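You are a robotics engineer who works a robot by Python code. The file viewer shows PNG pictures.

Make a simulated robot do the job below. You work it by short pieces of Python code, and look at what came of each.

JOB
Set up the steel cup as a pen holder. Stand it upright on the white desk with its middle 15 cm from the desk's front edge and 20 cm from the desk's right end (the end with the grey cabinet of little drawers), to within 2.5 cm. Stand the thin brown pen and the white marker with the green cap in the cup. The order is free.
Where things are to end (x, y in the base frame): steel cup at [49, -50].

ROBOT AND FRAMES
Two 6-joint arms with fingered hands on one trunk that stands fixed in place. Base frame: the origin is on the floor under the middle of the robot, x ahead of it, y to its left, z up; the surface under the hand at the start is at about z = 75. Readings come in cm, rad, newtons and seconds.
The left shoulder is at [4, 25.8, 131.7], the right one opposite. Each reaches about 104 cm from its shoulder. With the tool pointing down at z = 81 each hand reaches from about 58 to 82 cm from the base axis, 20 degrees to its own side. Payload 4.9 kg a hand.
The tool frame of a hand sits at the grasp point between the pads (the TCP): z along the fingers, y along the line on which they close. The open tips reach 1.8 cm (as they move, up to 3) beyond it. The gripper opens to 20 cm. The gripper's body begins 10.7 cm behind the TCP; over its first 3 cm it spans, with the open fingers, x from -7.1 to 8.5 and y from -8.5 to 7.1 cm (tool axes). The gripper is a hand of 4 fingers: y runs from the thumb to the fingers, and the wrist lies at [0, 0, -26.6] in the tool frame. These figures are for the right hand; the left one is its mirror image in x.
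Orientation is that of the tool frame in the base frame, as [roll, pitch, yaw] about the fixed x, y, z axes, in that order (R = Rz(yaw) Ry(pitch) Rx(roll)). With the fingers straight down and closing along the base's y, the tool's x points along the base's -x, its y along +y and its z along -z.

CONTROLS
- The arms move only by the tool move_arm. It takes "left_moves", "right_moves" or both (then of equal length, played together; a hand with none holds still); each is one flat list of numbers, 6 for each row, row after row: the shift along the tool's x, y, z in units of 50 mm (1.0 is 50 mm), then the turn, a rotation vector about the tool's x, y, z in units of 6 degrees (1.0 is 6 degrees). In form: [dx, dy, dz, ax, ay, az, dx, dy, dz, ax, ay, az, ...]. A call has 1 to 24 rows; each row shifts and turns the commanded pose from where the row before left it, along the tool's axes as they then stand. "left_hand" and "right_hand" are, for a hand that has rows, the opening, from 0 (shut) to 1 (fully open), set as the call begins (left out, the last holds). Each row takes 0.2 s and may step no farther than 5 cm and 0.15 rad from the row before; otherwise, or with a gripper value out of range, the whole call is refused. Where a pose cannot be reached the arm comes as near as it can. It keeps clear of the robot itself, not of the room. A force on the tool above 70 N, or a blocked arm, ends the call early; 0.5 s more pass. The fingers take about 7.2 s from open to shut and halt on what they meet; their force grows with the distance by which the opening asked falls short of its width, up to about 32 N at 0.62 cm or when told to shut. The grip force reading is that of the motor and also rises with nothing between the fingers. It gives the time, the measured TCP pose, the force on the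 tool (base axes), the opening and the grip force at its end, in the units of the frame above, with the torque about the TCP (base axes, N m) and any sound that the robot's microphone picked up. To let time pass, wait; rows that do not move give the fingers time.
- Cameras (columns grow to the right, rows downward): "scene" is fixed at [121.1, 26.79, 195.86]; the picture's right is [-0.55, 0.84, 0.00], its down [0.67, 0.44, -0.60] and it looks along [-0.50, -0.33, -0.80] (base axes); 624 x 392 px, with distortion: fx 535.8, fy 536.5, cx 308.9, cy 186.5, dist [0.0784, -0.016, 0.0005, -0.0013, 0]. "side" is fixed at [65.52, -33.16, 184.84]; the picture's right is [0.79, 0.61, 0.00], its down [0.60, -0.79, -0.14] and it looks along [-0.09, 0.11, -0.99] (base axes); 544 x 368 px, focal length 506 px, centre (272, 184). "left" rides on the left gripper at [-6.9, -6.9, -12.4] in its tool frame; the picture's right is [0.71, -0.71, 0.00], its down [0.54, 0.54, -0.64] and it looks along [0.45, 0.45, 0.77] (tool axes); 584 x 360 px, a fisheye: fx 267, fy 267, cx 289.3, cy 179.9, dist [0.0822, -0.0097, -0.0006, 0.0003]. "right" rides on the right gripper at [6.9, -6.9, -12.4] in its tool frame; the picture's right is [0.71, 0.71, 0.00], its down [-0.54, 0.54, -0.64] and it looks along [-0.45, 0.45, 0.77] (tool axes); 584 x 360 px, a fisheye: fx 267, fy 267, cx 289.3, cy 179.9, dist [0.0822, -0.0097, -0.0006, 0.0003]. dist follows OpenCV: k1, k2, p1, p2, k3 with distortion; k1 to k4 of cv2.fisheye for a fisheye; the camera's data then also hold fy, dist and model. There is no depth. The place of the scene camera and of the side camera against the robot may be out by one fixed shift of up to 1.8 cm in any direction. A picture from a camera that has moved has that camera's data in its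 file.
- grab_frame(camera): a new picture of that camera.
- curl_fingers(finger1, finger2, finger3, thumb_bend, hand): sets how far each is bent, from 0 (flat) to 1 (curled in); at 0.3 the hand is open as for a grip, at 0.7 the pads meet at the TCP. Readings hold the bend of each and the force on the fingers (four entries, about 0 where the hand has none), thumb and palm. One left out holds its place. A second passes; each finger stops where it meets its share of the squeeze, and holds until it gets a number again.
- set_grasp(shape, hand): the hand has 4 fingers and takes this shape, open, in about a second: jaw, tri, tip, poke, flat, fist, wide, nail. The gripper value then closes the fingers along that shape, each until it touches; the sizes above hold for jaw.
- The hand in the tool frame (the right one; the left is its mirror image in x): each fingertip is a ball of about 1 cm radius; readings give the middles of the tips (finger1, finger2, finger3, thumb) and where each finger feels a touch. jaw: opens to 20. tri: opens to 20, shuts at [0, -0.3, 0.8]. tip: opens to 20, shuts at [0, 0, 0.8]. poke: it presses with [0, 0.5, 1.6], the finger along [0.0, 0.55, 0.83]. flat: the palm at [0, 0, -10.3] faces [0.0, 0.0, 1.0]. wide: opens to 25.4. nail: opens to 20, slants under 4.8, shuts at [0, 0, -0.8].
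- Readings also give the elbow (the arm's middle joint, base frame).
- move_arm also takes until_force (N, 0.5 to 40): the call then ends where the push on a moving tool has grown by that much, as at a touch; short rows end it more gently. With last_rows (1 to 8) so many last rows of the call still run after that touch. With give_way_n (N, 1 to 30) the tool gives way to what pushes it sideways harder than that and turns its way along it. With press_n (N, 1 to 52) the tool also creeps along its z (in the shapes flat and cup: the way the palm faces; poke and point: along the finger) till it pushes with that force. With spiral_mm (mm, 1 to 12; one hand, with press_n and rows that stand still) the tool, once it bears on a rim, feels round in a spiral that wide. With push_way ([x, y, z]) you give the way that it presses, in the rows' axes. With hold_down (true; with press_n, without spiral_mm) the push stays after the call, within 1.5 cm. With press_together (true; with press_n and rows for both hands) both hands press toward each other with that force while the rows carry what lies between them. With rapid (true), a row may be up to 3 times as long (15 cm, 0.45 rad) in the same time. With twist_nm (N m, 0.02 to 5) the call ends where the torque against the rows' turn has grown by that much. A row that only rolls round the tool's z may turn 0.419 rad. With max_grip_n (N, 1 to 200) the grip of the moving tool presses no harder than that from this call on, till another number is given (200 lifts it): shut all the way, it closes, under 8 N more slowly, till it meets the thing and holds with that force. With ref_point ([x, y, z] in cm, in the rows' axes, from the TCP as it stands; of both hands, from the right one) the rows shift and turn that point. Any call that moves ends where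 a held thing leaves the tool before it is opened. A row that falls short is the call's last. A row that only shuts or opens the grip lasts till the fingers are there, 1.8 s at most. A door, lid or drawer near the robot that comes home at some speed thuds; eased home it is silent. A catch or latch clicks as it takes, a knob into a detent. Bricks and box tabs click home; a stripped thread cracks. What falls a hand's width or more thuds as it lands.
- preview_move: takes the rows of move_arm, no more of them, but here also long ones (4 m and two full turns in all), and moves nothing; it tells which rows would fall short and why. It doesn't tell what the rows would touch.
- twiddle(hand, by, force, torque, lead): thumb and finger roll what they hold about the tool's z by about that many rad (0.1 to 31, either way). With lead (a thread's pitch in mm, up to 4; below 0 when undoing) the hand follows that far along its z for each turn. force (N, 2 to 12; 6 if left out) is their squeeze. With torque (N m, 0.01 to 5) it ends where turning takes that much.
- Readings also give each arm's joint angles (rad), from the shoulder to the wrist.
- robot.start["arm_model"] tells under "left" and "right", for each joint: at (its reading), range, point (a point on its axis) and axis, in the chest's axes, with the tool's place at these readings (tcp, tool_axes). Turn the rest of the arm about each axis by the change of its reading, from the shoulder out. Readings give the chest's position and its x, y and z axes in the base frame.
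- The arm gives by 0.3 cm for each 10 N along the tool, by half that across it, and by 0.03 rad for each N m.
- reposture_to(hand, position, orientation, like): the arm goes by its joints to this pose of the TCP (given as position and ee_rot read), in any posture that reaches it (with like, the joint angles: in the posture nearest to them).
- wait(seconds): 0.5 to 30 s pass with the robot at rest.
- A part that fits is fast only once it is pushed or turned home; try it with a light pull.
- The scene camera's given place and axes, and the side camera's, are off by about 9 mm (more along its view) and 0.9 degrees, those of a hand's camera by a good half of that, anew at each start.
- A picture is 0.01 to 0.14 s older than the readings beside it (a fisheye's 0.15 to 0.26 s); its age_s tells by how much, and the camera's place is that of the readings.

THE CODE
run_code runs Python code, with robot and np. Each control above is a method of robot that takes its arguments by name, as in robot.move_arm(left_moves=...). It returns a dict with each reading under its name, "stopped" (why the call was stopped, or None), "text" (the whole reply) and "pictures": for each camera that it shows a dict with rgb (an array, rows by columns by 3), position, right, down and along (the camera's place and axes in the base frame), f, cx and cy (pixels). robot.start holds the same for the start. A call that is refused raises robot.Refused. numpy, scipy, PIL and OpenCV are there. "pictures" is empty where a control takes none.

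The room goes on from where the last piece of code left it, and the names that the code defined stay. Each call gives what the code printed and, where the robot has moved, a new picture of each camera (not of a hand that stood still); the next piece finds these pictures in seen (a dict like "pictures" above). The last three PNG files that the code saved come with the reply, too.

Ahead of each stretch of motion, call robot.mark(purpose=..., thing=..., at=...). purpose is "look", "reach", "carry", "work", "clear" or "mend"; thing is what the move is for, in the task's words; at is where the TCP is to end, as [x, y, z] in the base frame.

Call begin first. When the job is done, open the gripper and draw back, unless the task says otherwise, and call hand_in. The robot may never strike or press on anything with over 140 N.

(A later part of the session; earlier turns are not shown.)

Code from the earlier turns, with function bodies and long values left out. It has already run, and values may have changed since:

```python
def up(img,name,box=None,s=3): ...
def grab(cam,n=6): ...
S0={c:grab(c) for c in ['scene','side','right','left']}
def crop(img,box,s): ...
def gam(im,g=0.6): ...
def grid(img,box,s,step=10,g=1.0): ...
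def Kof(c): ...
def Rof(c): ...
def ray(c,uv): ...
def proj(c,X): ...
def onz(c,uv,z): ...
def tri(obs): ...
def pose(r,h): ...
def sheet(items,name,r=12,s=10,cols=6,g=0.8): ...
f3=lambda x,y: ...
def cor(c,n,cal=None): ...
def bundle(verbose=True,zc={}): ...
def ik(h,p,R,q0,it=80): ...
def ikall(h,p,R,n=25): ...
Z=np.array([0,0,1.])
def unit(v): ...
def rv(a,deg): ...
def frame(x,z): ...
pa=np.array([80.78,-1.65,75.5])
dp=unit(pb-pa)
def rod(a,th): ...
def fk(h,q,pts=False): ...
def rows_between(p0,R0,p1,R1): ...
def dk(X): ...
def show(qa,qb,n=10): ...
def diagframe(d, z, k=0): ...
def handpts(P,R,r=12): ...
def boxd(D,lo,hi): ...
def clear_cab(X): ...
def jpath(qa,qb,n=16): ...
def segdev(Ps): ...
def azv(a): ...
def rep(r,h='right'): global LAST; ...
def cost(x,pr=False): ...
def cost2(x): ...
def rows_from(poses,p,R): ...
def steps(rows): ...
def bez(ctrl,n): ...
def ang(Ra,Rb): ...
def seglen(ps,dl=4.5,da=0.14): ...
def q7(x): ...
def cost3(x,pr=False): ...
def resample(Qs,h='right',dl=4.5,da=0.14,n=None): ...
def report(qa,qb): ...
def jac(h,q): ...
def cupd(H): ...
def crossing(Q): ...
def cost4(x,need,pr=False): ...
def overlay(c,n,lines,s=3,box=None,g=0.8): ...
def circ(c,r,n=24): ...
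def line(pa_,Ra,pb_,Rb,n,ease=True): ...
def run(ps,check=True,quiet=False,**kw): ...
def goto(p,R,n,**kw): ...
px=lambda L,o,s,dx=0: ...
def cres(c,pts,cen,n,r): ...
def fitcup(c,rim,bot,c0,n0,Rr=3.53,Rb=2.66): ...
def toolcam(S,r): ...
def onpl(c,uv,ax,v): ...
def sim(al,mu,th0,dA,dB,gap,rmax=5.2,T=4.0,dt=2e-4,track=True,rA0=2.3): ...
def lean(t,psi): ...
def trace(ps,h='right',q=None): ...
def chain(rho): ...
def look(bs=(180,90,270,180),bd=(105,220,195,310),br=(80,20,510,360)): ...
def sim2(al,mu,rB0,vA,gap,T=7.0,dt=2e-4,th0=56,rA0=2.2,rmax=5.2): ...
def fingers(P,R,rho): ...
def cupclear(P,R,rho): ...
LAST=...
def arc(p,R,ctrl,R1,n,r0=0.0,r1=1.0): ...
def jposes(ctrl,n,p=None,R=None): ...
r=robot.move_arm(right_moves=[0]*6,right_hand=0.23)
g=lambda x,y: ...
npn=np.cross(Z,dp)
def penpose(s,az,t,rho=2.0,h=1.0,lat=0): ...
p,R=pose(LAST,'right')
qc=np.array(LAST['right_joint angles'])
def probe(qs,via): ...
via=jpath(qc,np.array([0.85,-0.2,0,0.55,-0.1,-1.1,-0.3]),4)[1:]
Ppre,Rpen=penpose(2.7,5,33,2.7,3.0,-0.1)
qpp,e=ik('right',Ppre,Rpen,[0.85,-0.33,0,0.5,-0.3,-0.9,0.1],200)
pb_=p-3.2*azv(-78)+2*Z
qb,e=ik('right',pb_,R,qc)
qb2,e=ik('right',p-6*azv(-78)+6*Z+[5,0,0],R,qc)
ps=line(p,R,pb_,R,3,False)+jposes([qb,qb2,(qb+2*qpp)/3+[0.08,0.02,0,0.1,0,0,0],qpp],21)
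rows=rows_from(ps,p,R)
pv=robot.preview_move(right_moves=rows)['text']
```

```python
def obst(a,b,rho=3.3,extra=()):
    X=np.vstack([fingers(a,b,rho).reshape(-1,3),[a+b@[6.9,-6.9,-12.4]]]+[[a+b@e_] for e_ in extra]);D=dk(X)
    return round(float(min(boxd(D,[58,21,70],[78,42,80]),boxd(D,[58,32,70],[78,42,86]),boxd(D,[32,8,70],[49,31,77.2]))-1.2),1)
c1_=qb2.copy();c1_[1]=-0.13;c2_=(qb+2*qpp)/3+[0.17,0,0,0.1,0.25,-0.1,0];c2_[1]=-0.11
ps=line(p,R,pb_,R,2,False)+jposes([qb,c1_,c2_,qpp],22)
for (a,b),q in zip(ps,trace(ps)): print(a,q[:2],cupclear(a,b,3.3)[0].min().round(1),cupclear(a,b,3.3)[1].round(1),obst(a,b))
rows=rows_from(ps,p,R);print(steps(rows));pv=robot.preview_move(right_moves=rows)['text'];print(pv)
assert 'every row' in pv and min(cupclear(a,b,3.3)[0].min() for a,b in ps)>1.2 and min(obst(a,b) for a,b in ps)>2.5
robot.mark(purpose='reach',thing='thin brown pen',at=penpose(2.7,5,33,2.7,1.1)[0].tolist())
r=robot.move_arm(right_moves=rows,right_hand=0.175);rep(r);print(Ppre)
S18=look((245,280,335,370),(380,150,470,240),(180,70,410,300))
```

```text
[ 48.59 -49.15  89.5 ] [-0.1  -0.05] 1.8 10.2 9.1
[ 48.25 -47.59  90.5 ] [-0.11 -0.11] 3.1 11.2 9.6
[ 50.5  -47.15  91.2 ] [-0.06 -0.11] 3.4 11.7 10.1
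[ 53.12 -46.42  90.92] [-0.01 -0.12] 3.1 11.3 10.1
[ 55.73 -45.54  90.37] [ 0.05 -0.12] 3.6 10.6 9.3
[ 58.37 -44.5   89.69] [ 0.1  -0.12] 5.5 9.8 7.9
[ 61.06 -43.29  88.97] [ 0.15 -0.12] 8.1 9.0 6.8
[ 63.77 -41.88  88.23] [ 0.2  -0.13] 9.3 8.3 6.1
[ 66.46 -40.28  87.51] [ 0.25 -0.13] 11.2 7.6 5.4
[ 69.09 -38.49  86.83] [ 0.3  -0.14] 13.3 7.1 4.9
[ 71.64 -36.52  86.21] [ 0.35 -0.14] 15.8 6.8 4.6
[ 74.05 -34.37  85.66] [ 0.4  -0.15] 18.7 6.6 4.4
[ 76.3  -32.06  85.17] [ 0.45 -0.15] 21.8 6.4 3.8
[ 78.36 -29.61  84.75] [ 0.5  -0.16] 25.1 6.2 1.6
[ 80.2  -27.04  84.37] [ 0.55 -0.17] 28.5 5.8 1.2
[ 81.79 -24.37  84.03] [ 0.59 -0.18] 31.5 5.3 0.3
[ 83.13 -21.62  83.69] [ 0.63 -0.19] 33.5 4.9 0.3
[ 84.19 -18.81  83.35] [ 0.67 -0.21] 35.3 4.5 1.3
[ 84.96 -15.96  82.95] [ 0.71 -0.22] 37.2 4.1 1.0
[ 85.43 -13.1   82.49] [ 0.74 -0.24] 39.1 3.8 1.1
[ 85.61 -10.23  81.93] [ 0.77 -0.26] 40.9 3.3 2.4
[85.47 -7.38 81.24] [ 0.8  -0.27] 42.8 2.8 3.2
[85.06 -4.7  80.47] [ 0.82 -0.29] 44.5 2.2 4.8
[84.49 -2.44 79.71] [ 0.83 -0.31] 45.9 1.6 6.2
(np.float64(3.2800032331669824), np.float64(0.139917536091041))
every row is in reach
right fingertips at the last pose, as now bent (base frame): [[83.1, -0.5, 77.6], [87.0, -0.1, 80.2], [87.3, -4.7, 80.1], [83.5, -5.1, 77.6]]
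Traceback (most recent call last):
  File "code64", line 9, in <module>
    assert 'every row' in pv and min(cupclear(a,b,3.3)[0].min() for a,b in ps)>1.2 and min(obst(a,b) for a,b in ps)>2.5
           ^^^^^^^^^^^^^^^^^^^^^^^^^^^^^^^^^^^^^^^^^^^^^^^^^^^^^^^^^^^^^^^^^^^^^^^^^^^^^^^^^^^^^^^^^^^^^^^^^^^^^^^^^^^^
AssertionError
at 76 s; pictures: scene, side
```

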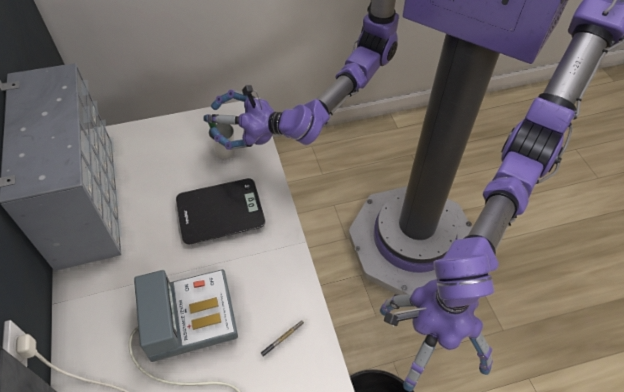

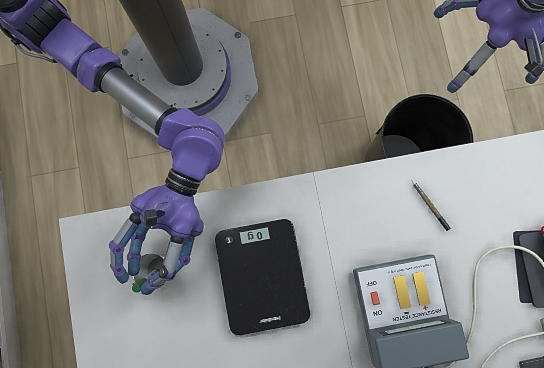

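```python
c2_=(qb+2*qpp)/3+[0.27,0,0,0.17,0.35,-0.35,0];c2_[1]=-0.17
ps=line(p,R,pb_,R,2,False)+jposes([qb,c1_,c2_,qpp],22)
for (a,b),q in list(zip(ps,trace(ps)))[1::2]: print(a,q[:2],cupclear(a,b,3.3)[0].min().round(1),cupclear(a,b,3.3)[1].round(1),obst(a,b))
rows=rows_from(ps,p,R);print(steps(rows));pv=robot.preview_move(right_moves=rows)['text'];print(pv)
assert 'every row' in pv and min(cupclear(a,b,3.3)[0].min() for a,b in ps)>1.2 and min(obst(a,b) for a,b in ps)>2.5
robot.mark(purpose='reach',thing='thin brown pen',at=penpose(2.7,5,33,2.7,1.1)[0].tolist())
r=robot.move_arm(right_moves=rows,right_hand=0.175);rep(r);print(Ppre)
S18=look((245,280,335,370),(380,150,470,240),(180,70,410,300))
```

```text
[ 48.25 -47.59  90.5 ] [-0.11 -0.11] 3.1 11.2 9.6
[ 52.99 -46.36  91.32] [-0.   -0.12] 3.5 11.7 10.6
[ 58.14 -44.34  90.71] [ 0.11 -0.13] 6.0 10.8 8.9
[ 63.56 -41.55  89.95] [ 0.22 -0.14] 10.5 10.0 7.8
[ 69.04 -37.92  89.29] [ 0.33 -0.16] 14.8 9.7 7.5
[ 74.24 -33.47  88.81] [ 0.44 -0.17] 20.3 9.8 7.6
[ 78.78 -28.35  88.42] [ 0.54 -0.19] 26.8 9.9 4.9
[ 82.37 -22.8   87.92] [ 0.64 -0.21] 33.7 9.2 4.3
[ 84.78 -17.11  87.01] [ 0.72 -0.23] 37.6 8.2 4.2
[ 85.91 -11.59  85.37] [ 0.78 -0.26] 40.9 6.7 3.7
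[85.72 -6.47 82.78] [ 0.82 -0.29] 43.7 4.4 4.4
[84.49 -2.44 79.71] [ 0.83 -0.31] 45.9 1.6 6.2
(np.float64(3.446428887083025), np.float64(0.13869427854769564))
every row is in reach
right fingertips at the last pose, as now bent (base frame): [[83.1, -0.5, 77.6], [87.0, -0.1, 80.2], [87.4, -4.7, 80.2], [83.5, -5.1, 77.7]]
t 80.9 stopped None
  position [84.78, -2.49, 79.52]
  ee_rot [2.714, 0.397, 2.351]
  contact_force [0.0, 0.7, 0.2]
  wrist_torque [0.0, -0.02, -0.01]
  width 3.55
  grasp_force 0.1
  bend [0.63, 0.63, 0.63, 0.63]
  finger forces [0.1, 0.0, 0.0, 0.1, 0.0, 0.0]
  fingertips [[2.68, 0.01, 0.77], [-0.13, 2.66, 0.77], [-2.8, 0.07, 0.8], [0.08, -2.72, 0.8]]
  joint angles [0.859, -0.309, 0.0, 0.538, -0.07, -1.005, -0.272]
  right joints allow a turn about the tool's z of [3.142, -2.618]
[84.49 -2.44 79.71]
at 81 s; pictures: scene, right, side, a.png, b.png
```

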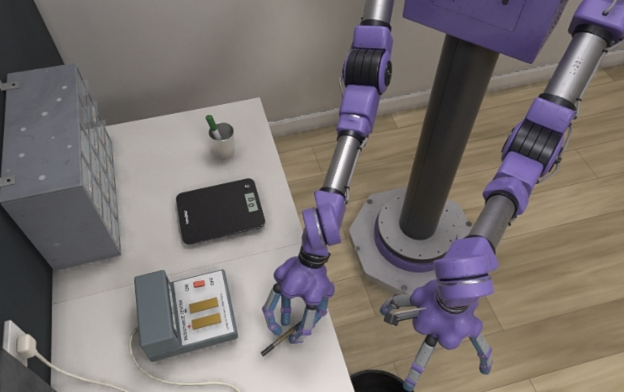

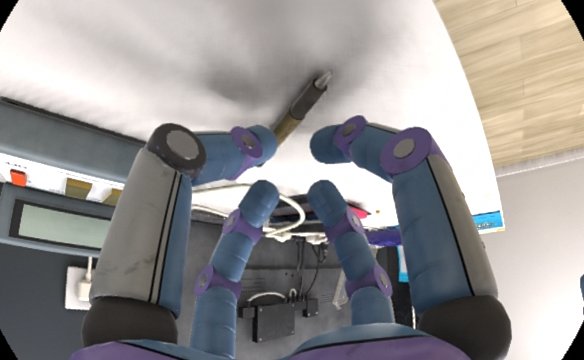

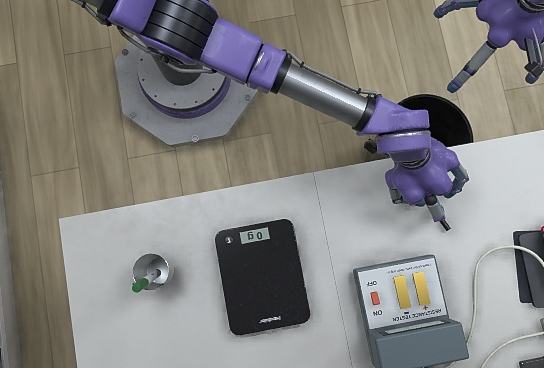

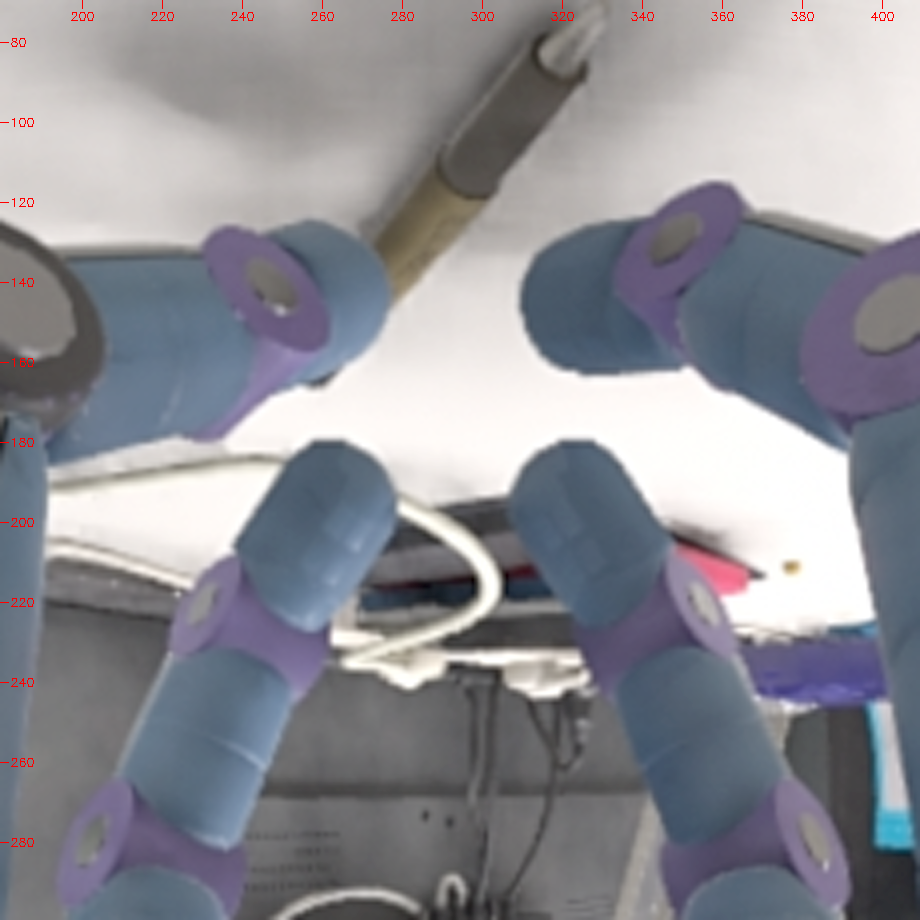

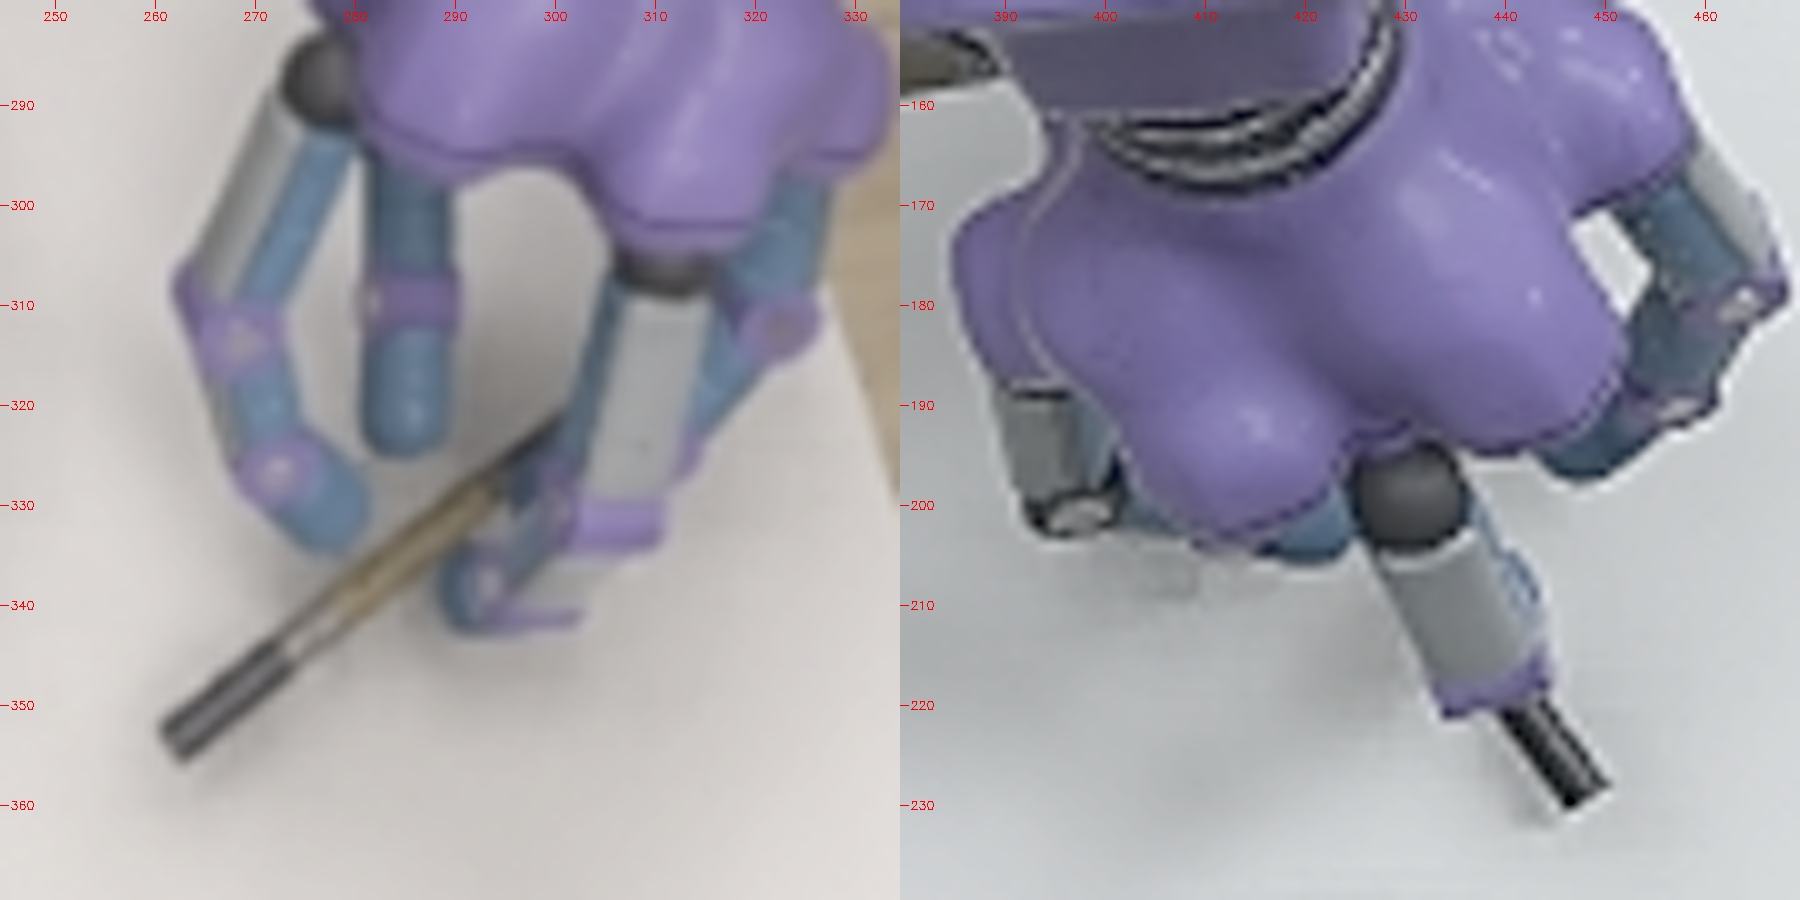

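```python
p,R=pose(LAST,'right');c=cor(S18['right'],'right')
T=np.array(LAST['right_fingertips'])@R.T+p
print('tips',T,(T-pa)@dp,(T-pa)@npn)
for l,uv in [('front',g(562,55)),('junc',g(469,170)),('gold',g(398,256))]:
    X=onz(c,uv,75.48);print(l,X,((X-pa)@dp).round(2),((X-pa)@npn).round(2))
print(proj(c,T[[0,3]]),g(595,298),g(318,296))
sdc=cor(S0['side'],'side')
print(tri([(c,g(469,170)),(sdc,(422.5,194.6))]),tri([(c,g(562,55)),(sdc,(414.3,183.5))]))
```

```text
tips [[83.46 -0.69 77.84]
 [86.7  -0.54 79.94]
 [87.07 -4.24 79.96]
 [83.71 -4.46 77.78]] [2.28 5.33 6.77 3.63] [ 1.71  2.81 -0.62 -1.82]
front [80.81 -1.27 75.48] -0.08 0.37
junc [83.77 -2.17 75.48] 3.01 0.38
gold [86.75 -3.13 75.48] 6.14 0.35
[[323.35 145.91]
 [257.52 144.44]] (328.25, 144.0) (259.0, 143.5)
(array([83.57, -2.35, 75.55]), array([0.16, 0.16])) (array([80.75, -1.45, 75.48]), array([0.17, 0.17]))
at 81 s; pictures: none, as the robot has not moved
```

```python
P1=p+0.12*npn-0.25*dp-1.58*Z
robot.mark(purpose='reach',thing='thin brown pen',at=P1.tolist())
r=goto(P1,R,5,until_force=3)
p,R=pose(LAST,'right');T=np.array(LAST['right_fingertips'])@R.T+p;print(T)
S19=look((245,280,335,370),(380,150,470,240),(180,70,410,300))
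```

```text
t 82.4 stopped None
  position [84.54, -2.46, 77.95]
  ee_rot [2.714, 0.397, 2.352]
  contact_force [0.1, 0.5, 1.6]
  wrist_torque [-0.02, 0.0, 0.0]
  width 3.55
  grasp_force 0.1
  bend [0.63, 0.63, 0.63, 0.63]
  finger forces [0.1, 0.1, 0.0, 0.0, 0.5, 0.0]
  fingertips [[2.68, 0.01, 0.77], [-0.13, 2.66, 0.77], [-2.8, 0.07, 0.8], [0.08, -2.72, 0.8]]
  joint angles [0.88, -0.304, 0.0, 0.461, -0.096, -0.939, -0.271]
  right_touch [None, None, None, [0.62, -2.87, 1.95]]
  right joints allow a turn about the tool's z of [3.142, -2.618]
[[83.22 -0.67 76.27]
 [86.46 -0.51 78.37]
 [86.83 -4.21 78.39]
 [83.47 -4.43 76.21]]
at 82 s; pictures: scene, right, side, a.png, b.png
```

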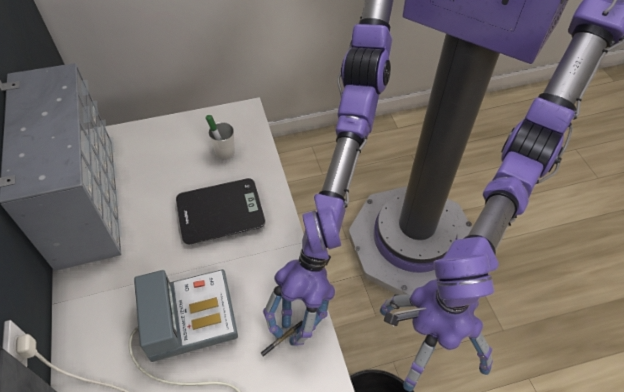

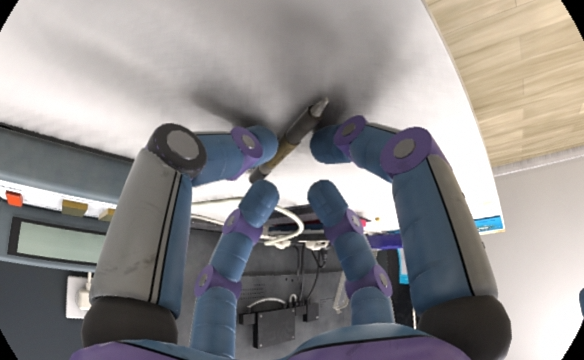

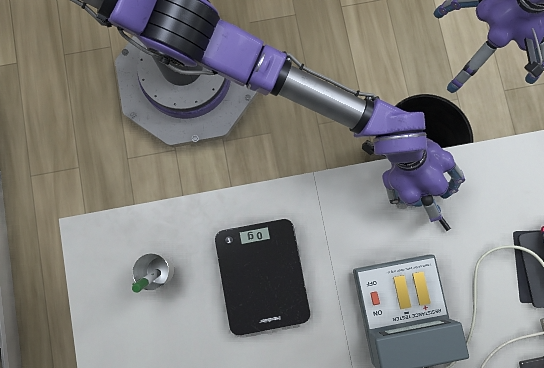

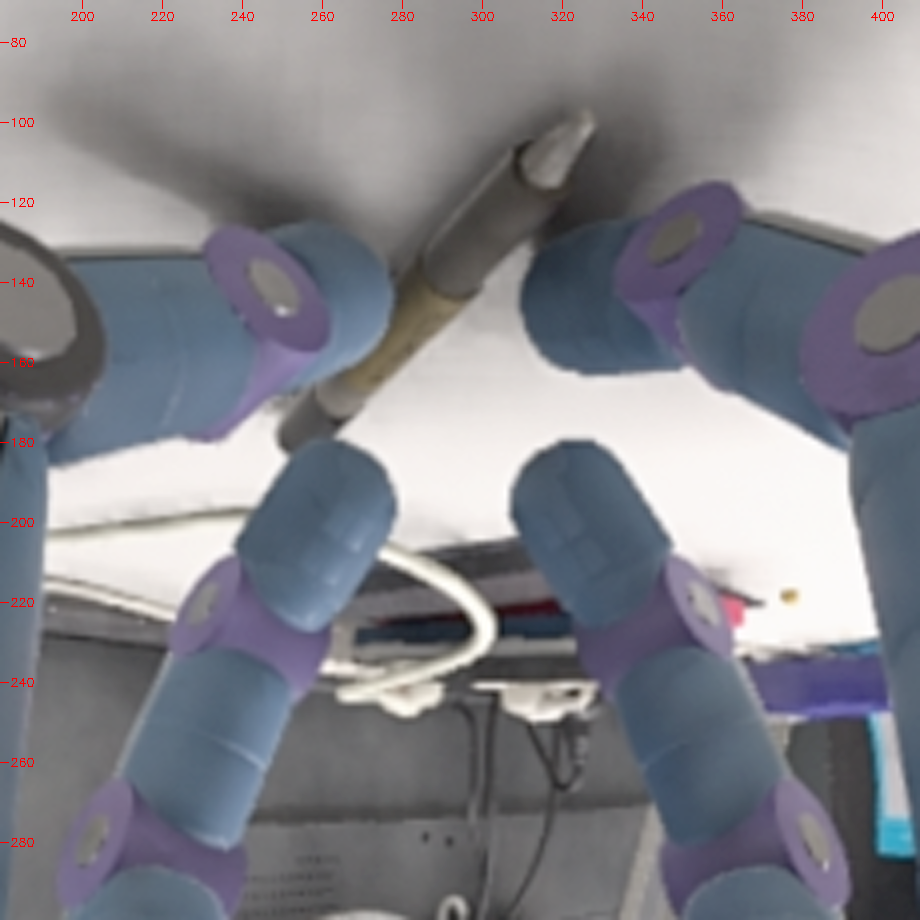

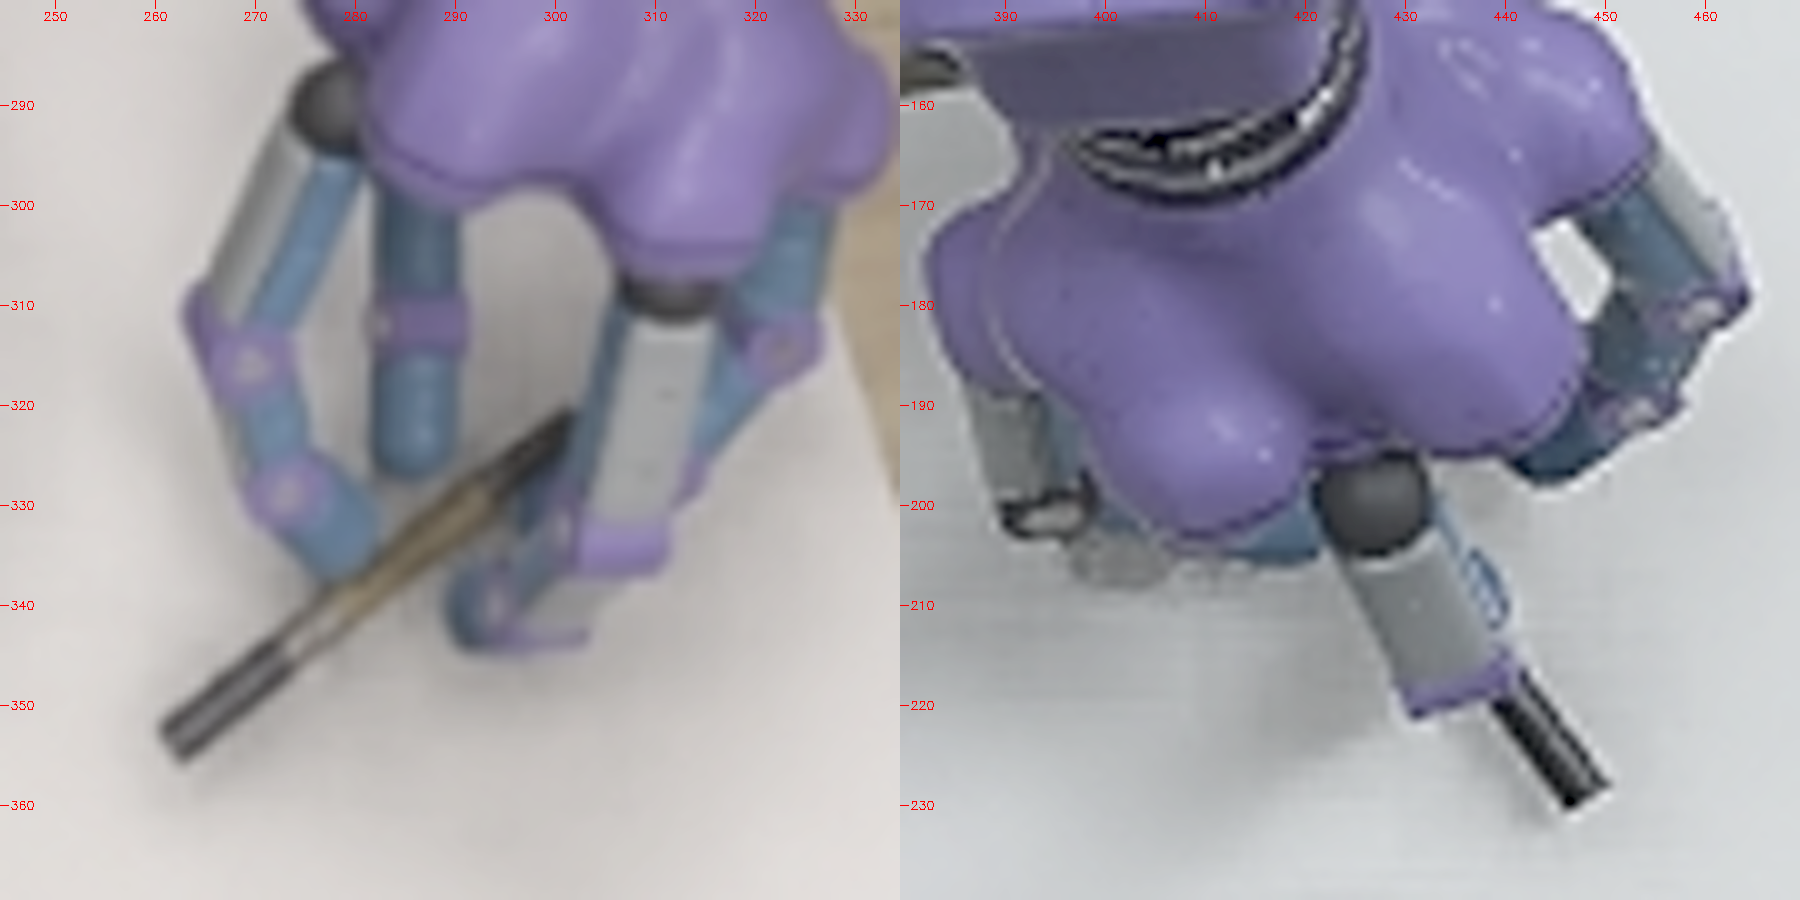

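```python
mid=(T[0]+T[3])/2;mt=R.T@(mid-p)
R2=rv(azv(2),-1.5)@diagframe(azv(2),lean(33.5,2),1)
P2=np.array([82.9,-5.55,mid[2]+0.05])-R2@mt
print(np.array(LAST['right_fingertips'])@R2.T+P2)
robot.mark(purpose='work',thing='thin brown pen',at=P2.tolist())
r=goto(P2,R2,8,until_force=6)
p,R=pose(LAST,'right');T=np.array(LAST['right_fingertips'])@R.T+p;print(T)
S19=look((245,280,335,370),(380,160,470,250),(180,70,410,300))
```

```text
[[82.86 -3.67 76.28]
 [86.08 -3.61 78.41]
 [86.28 -7.32 78.51]
 [82.94 -7.43 76.3 ]]
t 84.4 stopped None
  position [84.13, -5.48, 78.1]
  ee_rot [2.723, 0.422, 2.315]
  contact_force [0.2, -0.1, 0.4]
  wrist_torque [-0.01, -0.02, 0.02]
  width 3.51
  grasp_force 0.1
  bend [0.63, 0.63, 0.63, 0.63]
  finger forces [0.0, 0.0, 0.0, 0.1, 0.1, 0.0]
  fingertips [[2.68, 0.01, 0.77], [-0.13, 2.66, 0.77], [-2.8, 0.07, 0.8], [0.08, -2.72, 0.8]]
  joint angles [0.785, -0.288, 0.0, 0.628, -0.098, -1.016, -0.258]
  right joints allow a turn about the tool's z of [3.142, -2.618]
[[82.9  -3.67 76.36]
 [86.12 -3.6  78.5 ]
 [86.34 -7.31 78.61]
 [83.   -7.44 76.39]]
at 84 s; pictures: scene, right, side, a.png, b.png
```

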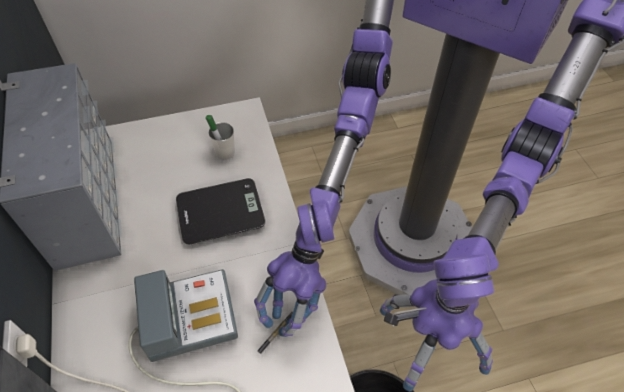

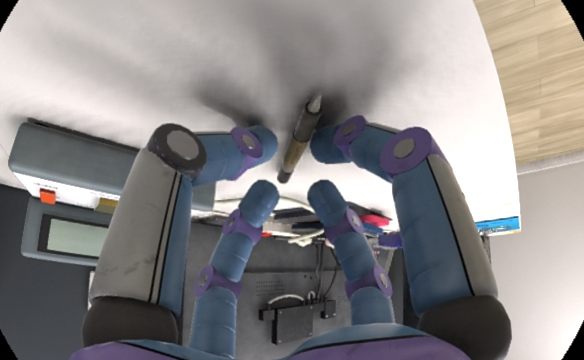

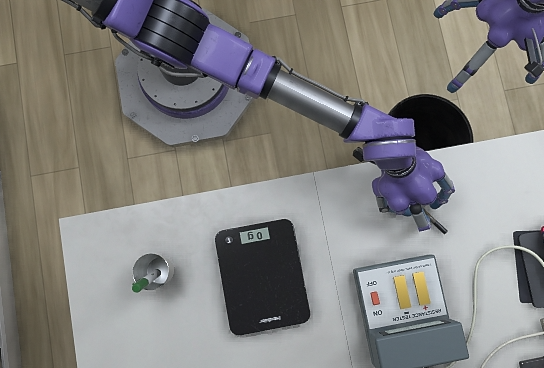

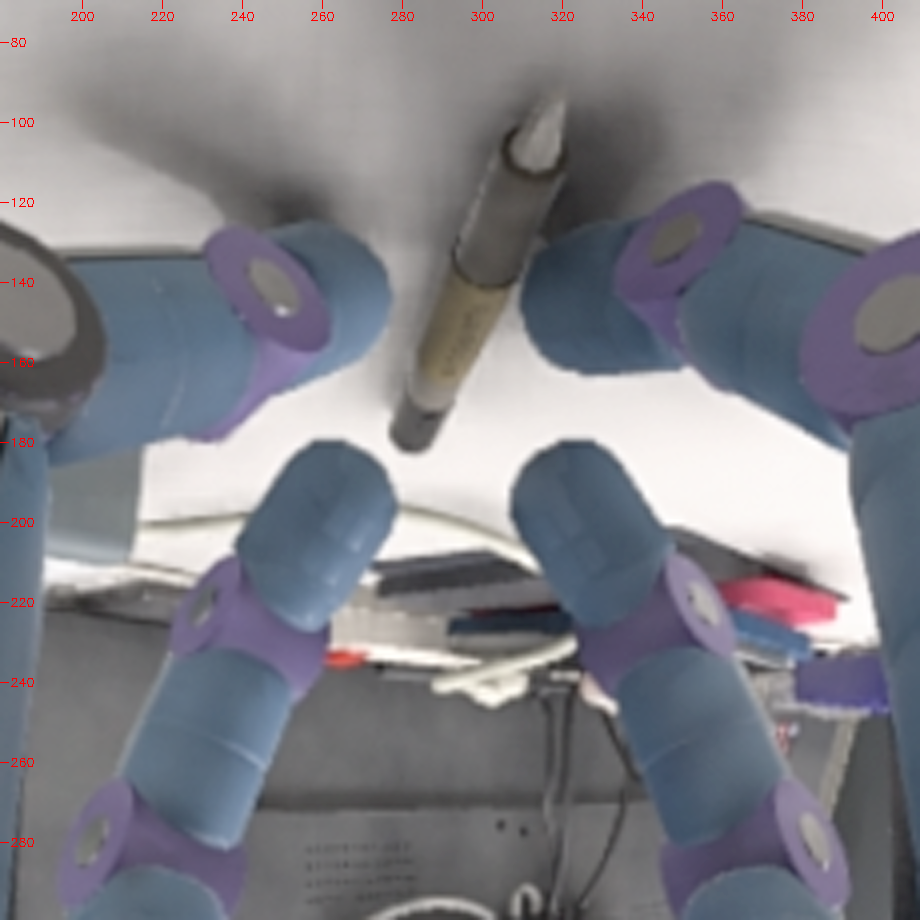

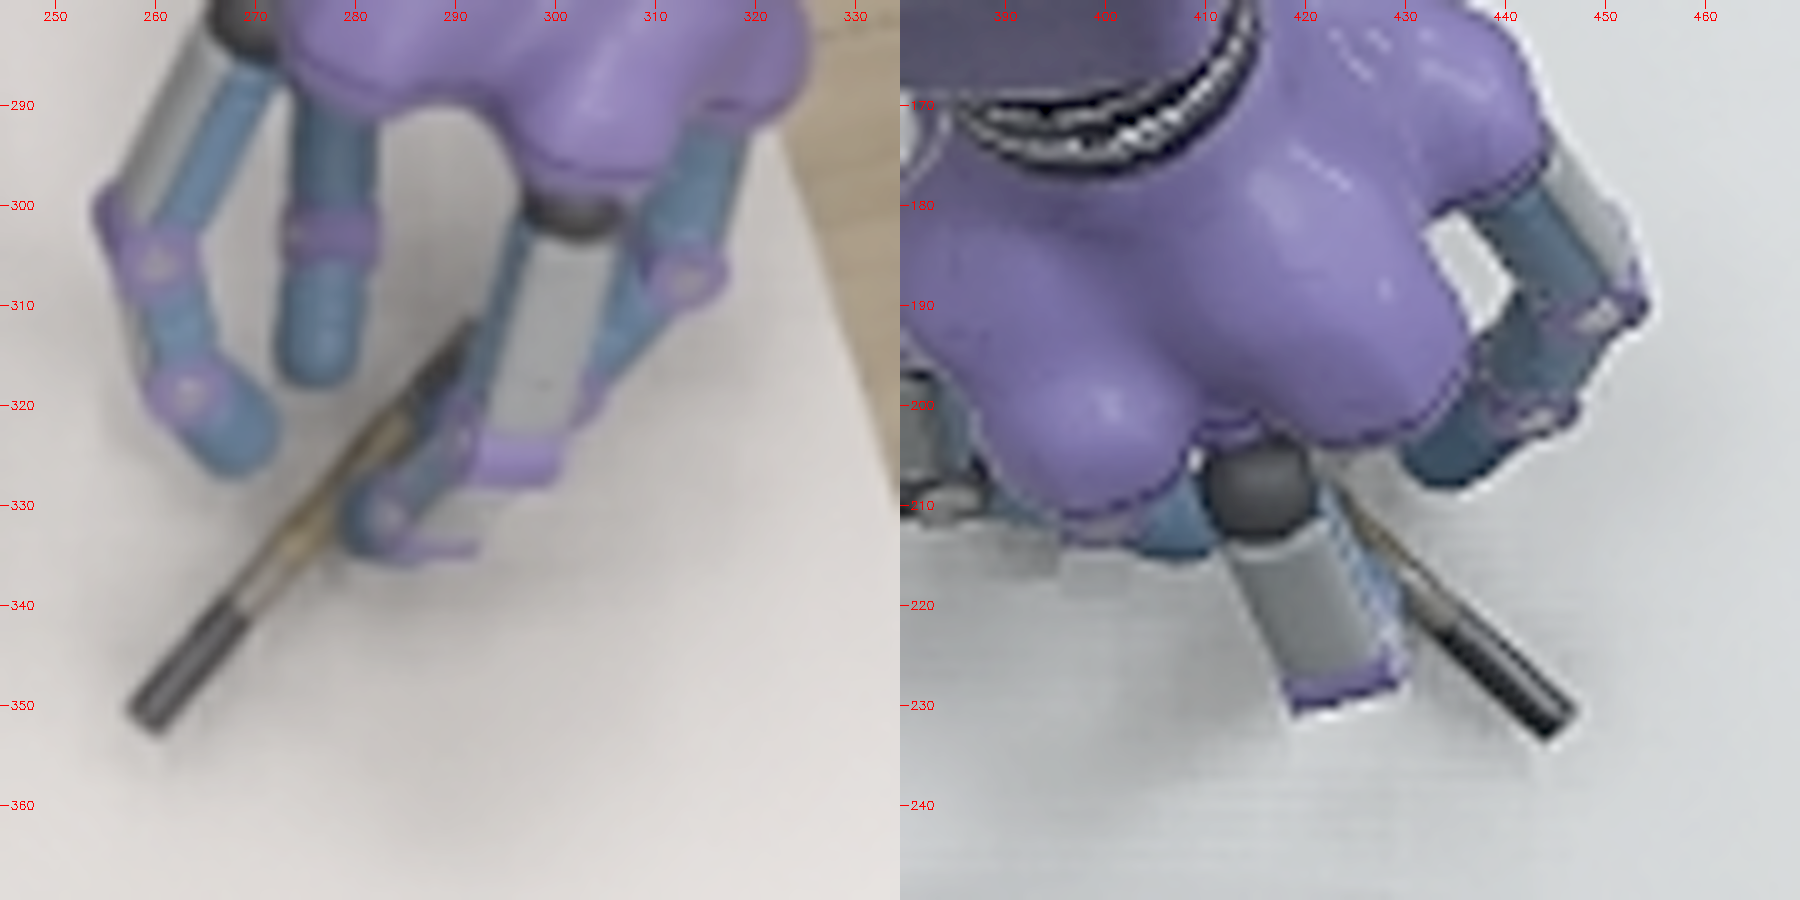

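```python
c=cor(S19['right'],'right')
A=onz(c,g(536,152),75.48);B_=onz(c,g(485,266),75.48);Ef=onz(cor(S19['side'],'side'),(445.6,232.2),75.48);E2=onz(c,g(412,435),75.48)
print(A,B_,Ef,E2,[np.degrees(np.arctan2(*(v-A)[[1,0]])) for v in (B_,Ef,E2)])
def pinchpose(X,az,t,rho,roll=-1.5):
    R_=rv(azv(az),roll)@diagframe(azv(az),lean(t,az),1);return np.array(X)-R_@np.array([rho/2,-rho/2,0.8]),R_
for t in (34,36,38,40):
  for y,az in ((-6.2,0),(-6.9,3),(-7.8,6)):
    tx=robot.preview_move(right_moves=rows_from([pinchpose([82.9,y,76.1],az,t,2),pinchpose([82.9,y-0.7,78.5],az,t,2)],p,R))['text'].split('\n')[0];print(t,y,az,tx[:110])
```

```text
[80.48 -4.77 75.48] [83.84 -5.14 75.48] [92.21 -6.04 75.48] [92.99 -6.12 75.48] [np.float64(-6.402239611766582), np.float64(-6.186549809747833), np.float64(-6.17219519981071)]
34 -6.2 0 right hand would fall short: row 2 (row 2: the arm would meet the robot's body; short by 1.4 cm and 0.0 rad; n
34 -6.9 3 every row is in reach
34 -7.8 6 every row is in reach
36 -6.2 0 right hand would fall short: row 1, 2 (row 1: the arm would meet the robot's body; short by 0.4 cm and 0.017 r
36 -6.9 3 right hand would fall short: row 2 (row 2: the arm would meet the robot's body; short by 1.2 cm and 0.0 rad; n
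36 -7.8 6 every row is in reach
38 -6.2 0 right hand would fall short: row 1, 2 (row 1: the arm would meet the robot's body; short by 0.6 cm and 0.052 r
38 -6.9 3 right hand would fall short: row 1, 2 (row 1: the arm would meet the robot's body; short by 0.7 cm and 0.035 r
38 -7.8 6 every row is in reach
40 -6.2 0 right hand would fall short: row 1, 2 (row 1: the arm would meet the robot's body; short by 0.8 cm and 0.087 r
40 -6.9 3 right hand would fall short: row 1, 2 (row 1: the arm would meet the robot's body; short by 1.0 cm and 0.07 ra
40 -7.8 6 right hand would fall short: row 2 (row 2: the arm would meet the robot's body; short by 2.5 cm and 0.0 rad; n
at 84 s; pictures: scene, side
```

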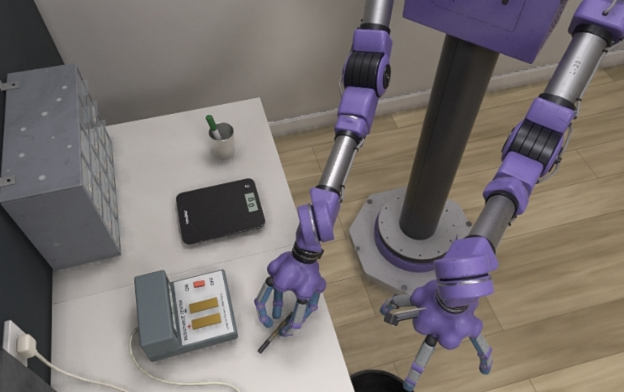

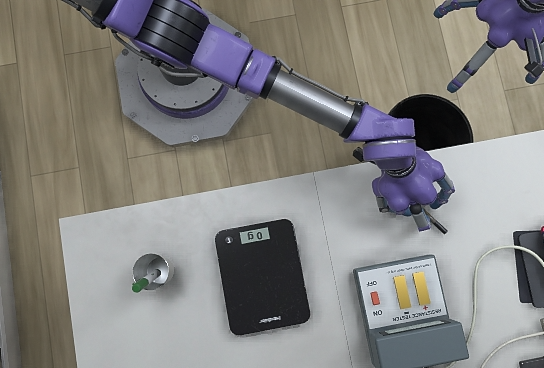

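```python
P3,R3=pinchpose([82.95,-7.1,76.24],2.2,34,2.05)
robot.mark(purpose='work',thing='thin brown pen',at=P3.tolist())
r=goto(P3,R3,7,until_force=6,right_hand=0.11)
p,R=pose(LAST,'right');T=np.array(LAST['right_fingertips'])@R.T+p;print(T)
S20=look((245,280,335,370),(380,160,470,250),(180,70,410,300))
```

```text
t 86.3 stopped None
  position [83.79, -6.91, 77.76]
  ee_rot [2.715, 0.421, 2.299]
  contact_force [1.0, 0.7, 0.9]
  wrist_torque [-0.03, 0.08, 0.0]
  width 2.2
  grasp_force 0.1
  bend [0.66, 0.66, 0.66, 0.65]
  finger forces [0.0, 0.0, 0.0, 0.0, 0.1, 0.0]
  fingertips [[2.07, 0.03, 0.77], [-0.07, 2.13, 0.86], [-1.98, 0.05, 0.86], [-0.02, -2.07, 0.81]]
  joint angles [0.745, -0.272, 0.0, 0.693, -0.075, -1.033, -0.278]
  right joints allow a turn about the tool's z of [3.142, -2.618]
[[82.98 -5.48 76.29]
 [85.52 -5.4  77.88]
 [85.5  -8.22 77.87]
 [83.08 -8.44 76.31]]
at 86 s; pictures: scene, right, side, a.png, b.png
```

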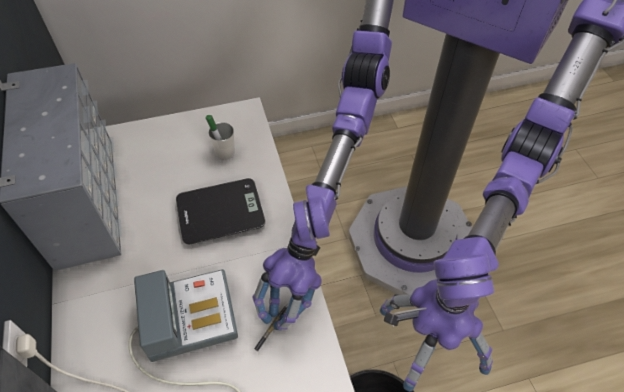

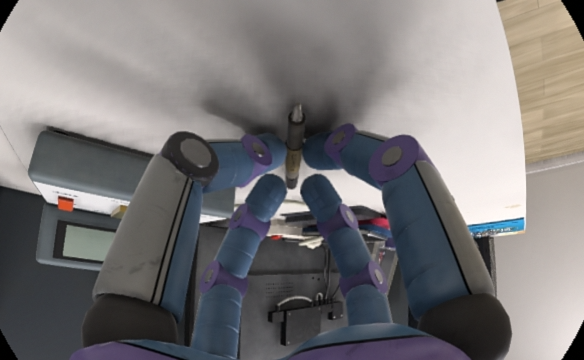

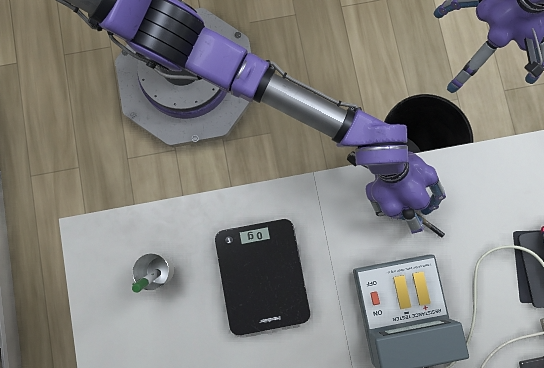

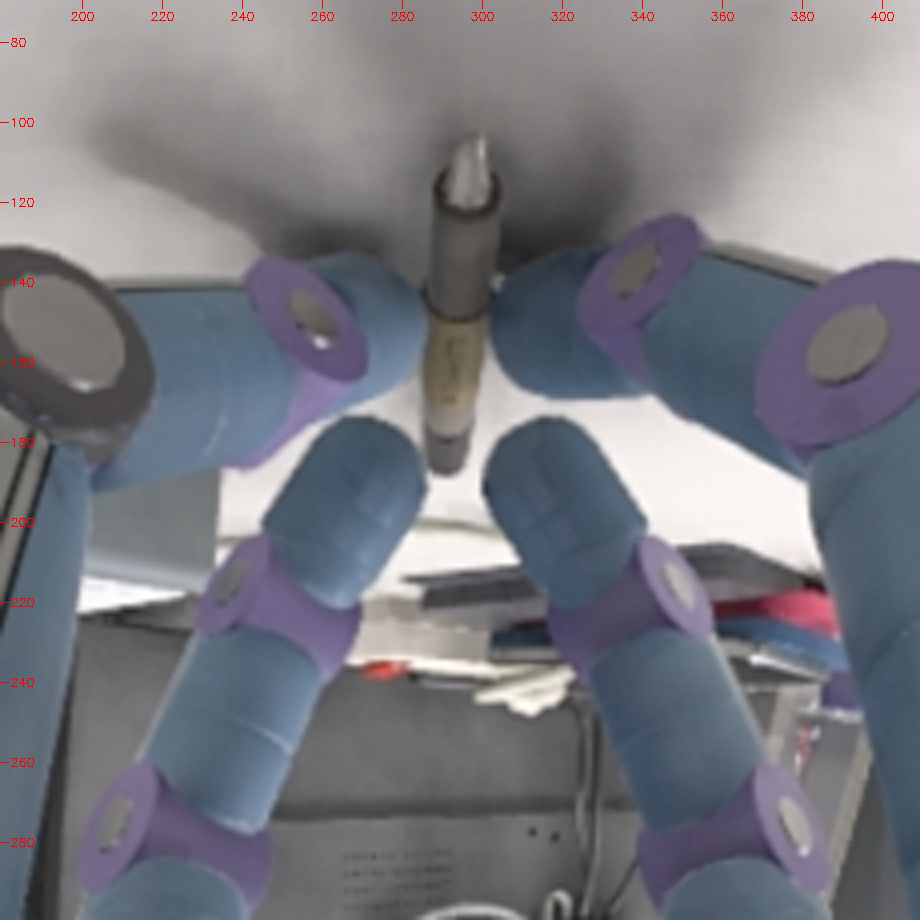

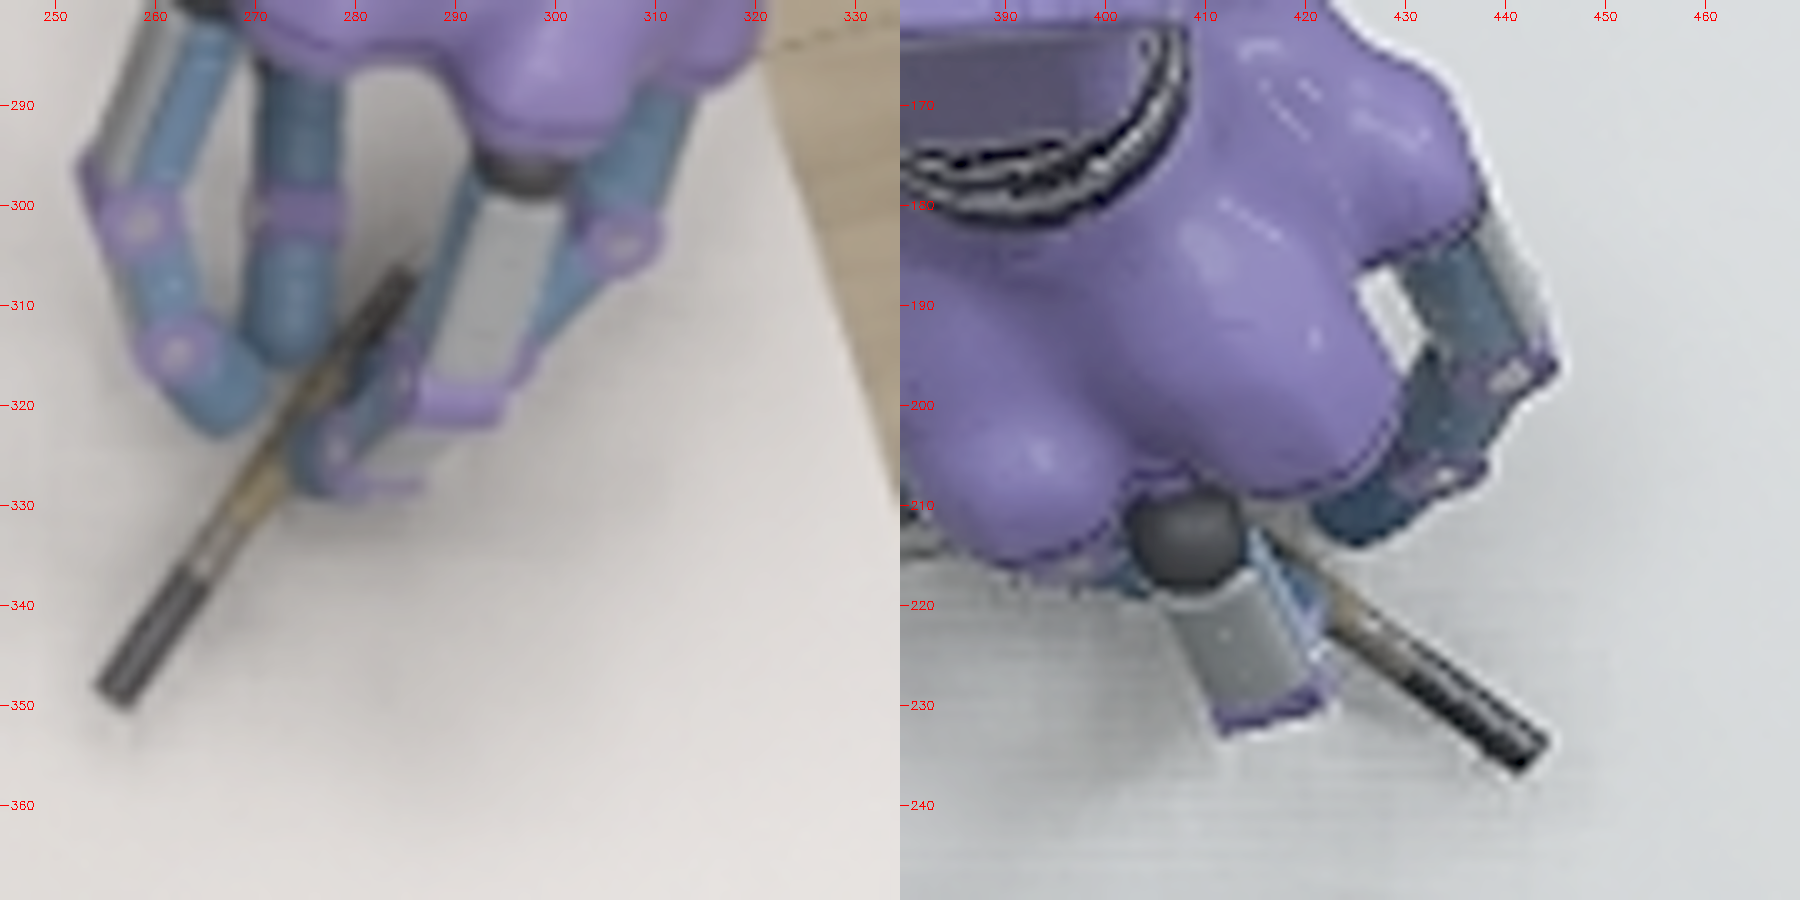

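```python
robot.mark(purpose='reach',thing='thin brown pen',at=(p-0.4*Z).tolist())
r=run(line(p,R,p-0.45*Z,R,6,False),until_force=3.5)
p,R=pose(LAST,'right');T=np.array(LAST['right_fingertips'])@R.T+p;print(T)
```

```text
t 87.8 stopped stopped in row 5 (right hand): the force on the tool changed by as much as was asked; the commanded pose now lies on the row's line, as far along as the tool got
  position [83.64, -7.03, 77.6]
  ee_rot [2.71, 0.421, 2.299]
  contact_force [1.0, 0.6, 2.4]
  wrist_torque [-0.03, 0.0, 0.02]
  width 2.21
  grasp_force 0.0
  bend [0.66, 0.66, 0.66, 0.65]
  finger forces [0.2, 0.1, 0.1, 0.1, 1.5, 0.0]
  fingertips [[2.07, 0.03, 0.77], [-0.07, 2.13, 0.86], [-1.98, 0.05, 0.86], [-0.02, -2.07, 0.81]]
  joint angles [0.74, -0.271, 0.0, 0.695, -0.075, -1.026, -0.279]
  right_touch [None, None, None, [0.56, -2.02, 1.76]]
  right joints allow a turn about the tool's z of [3.142, -2.618]
  stopped in row 5 (right hand) the force on the tool changed by as much as was asked; the commanded pose now lies on the row's line, as far along as the tool got
[[82.83 -5.6  76.13]
 [85.37 -5.52 77.73]
 [85.35 -8.34 77.72]
 [82.94 -8.56 76.15]]
at 88 s; pictures: scene, side
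```

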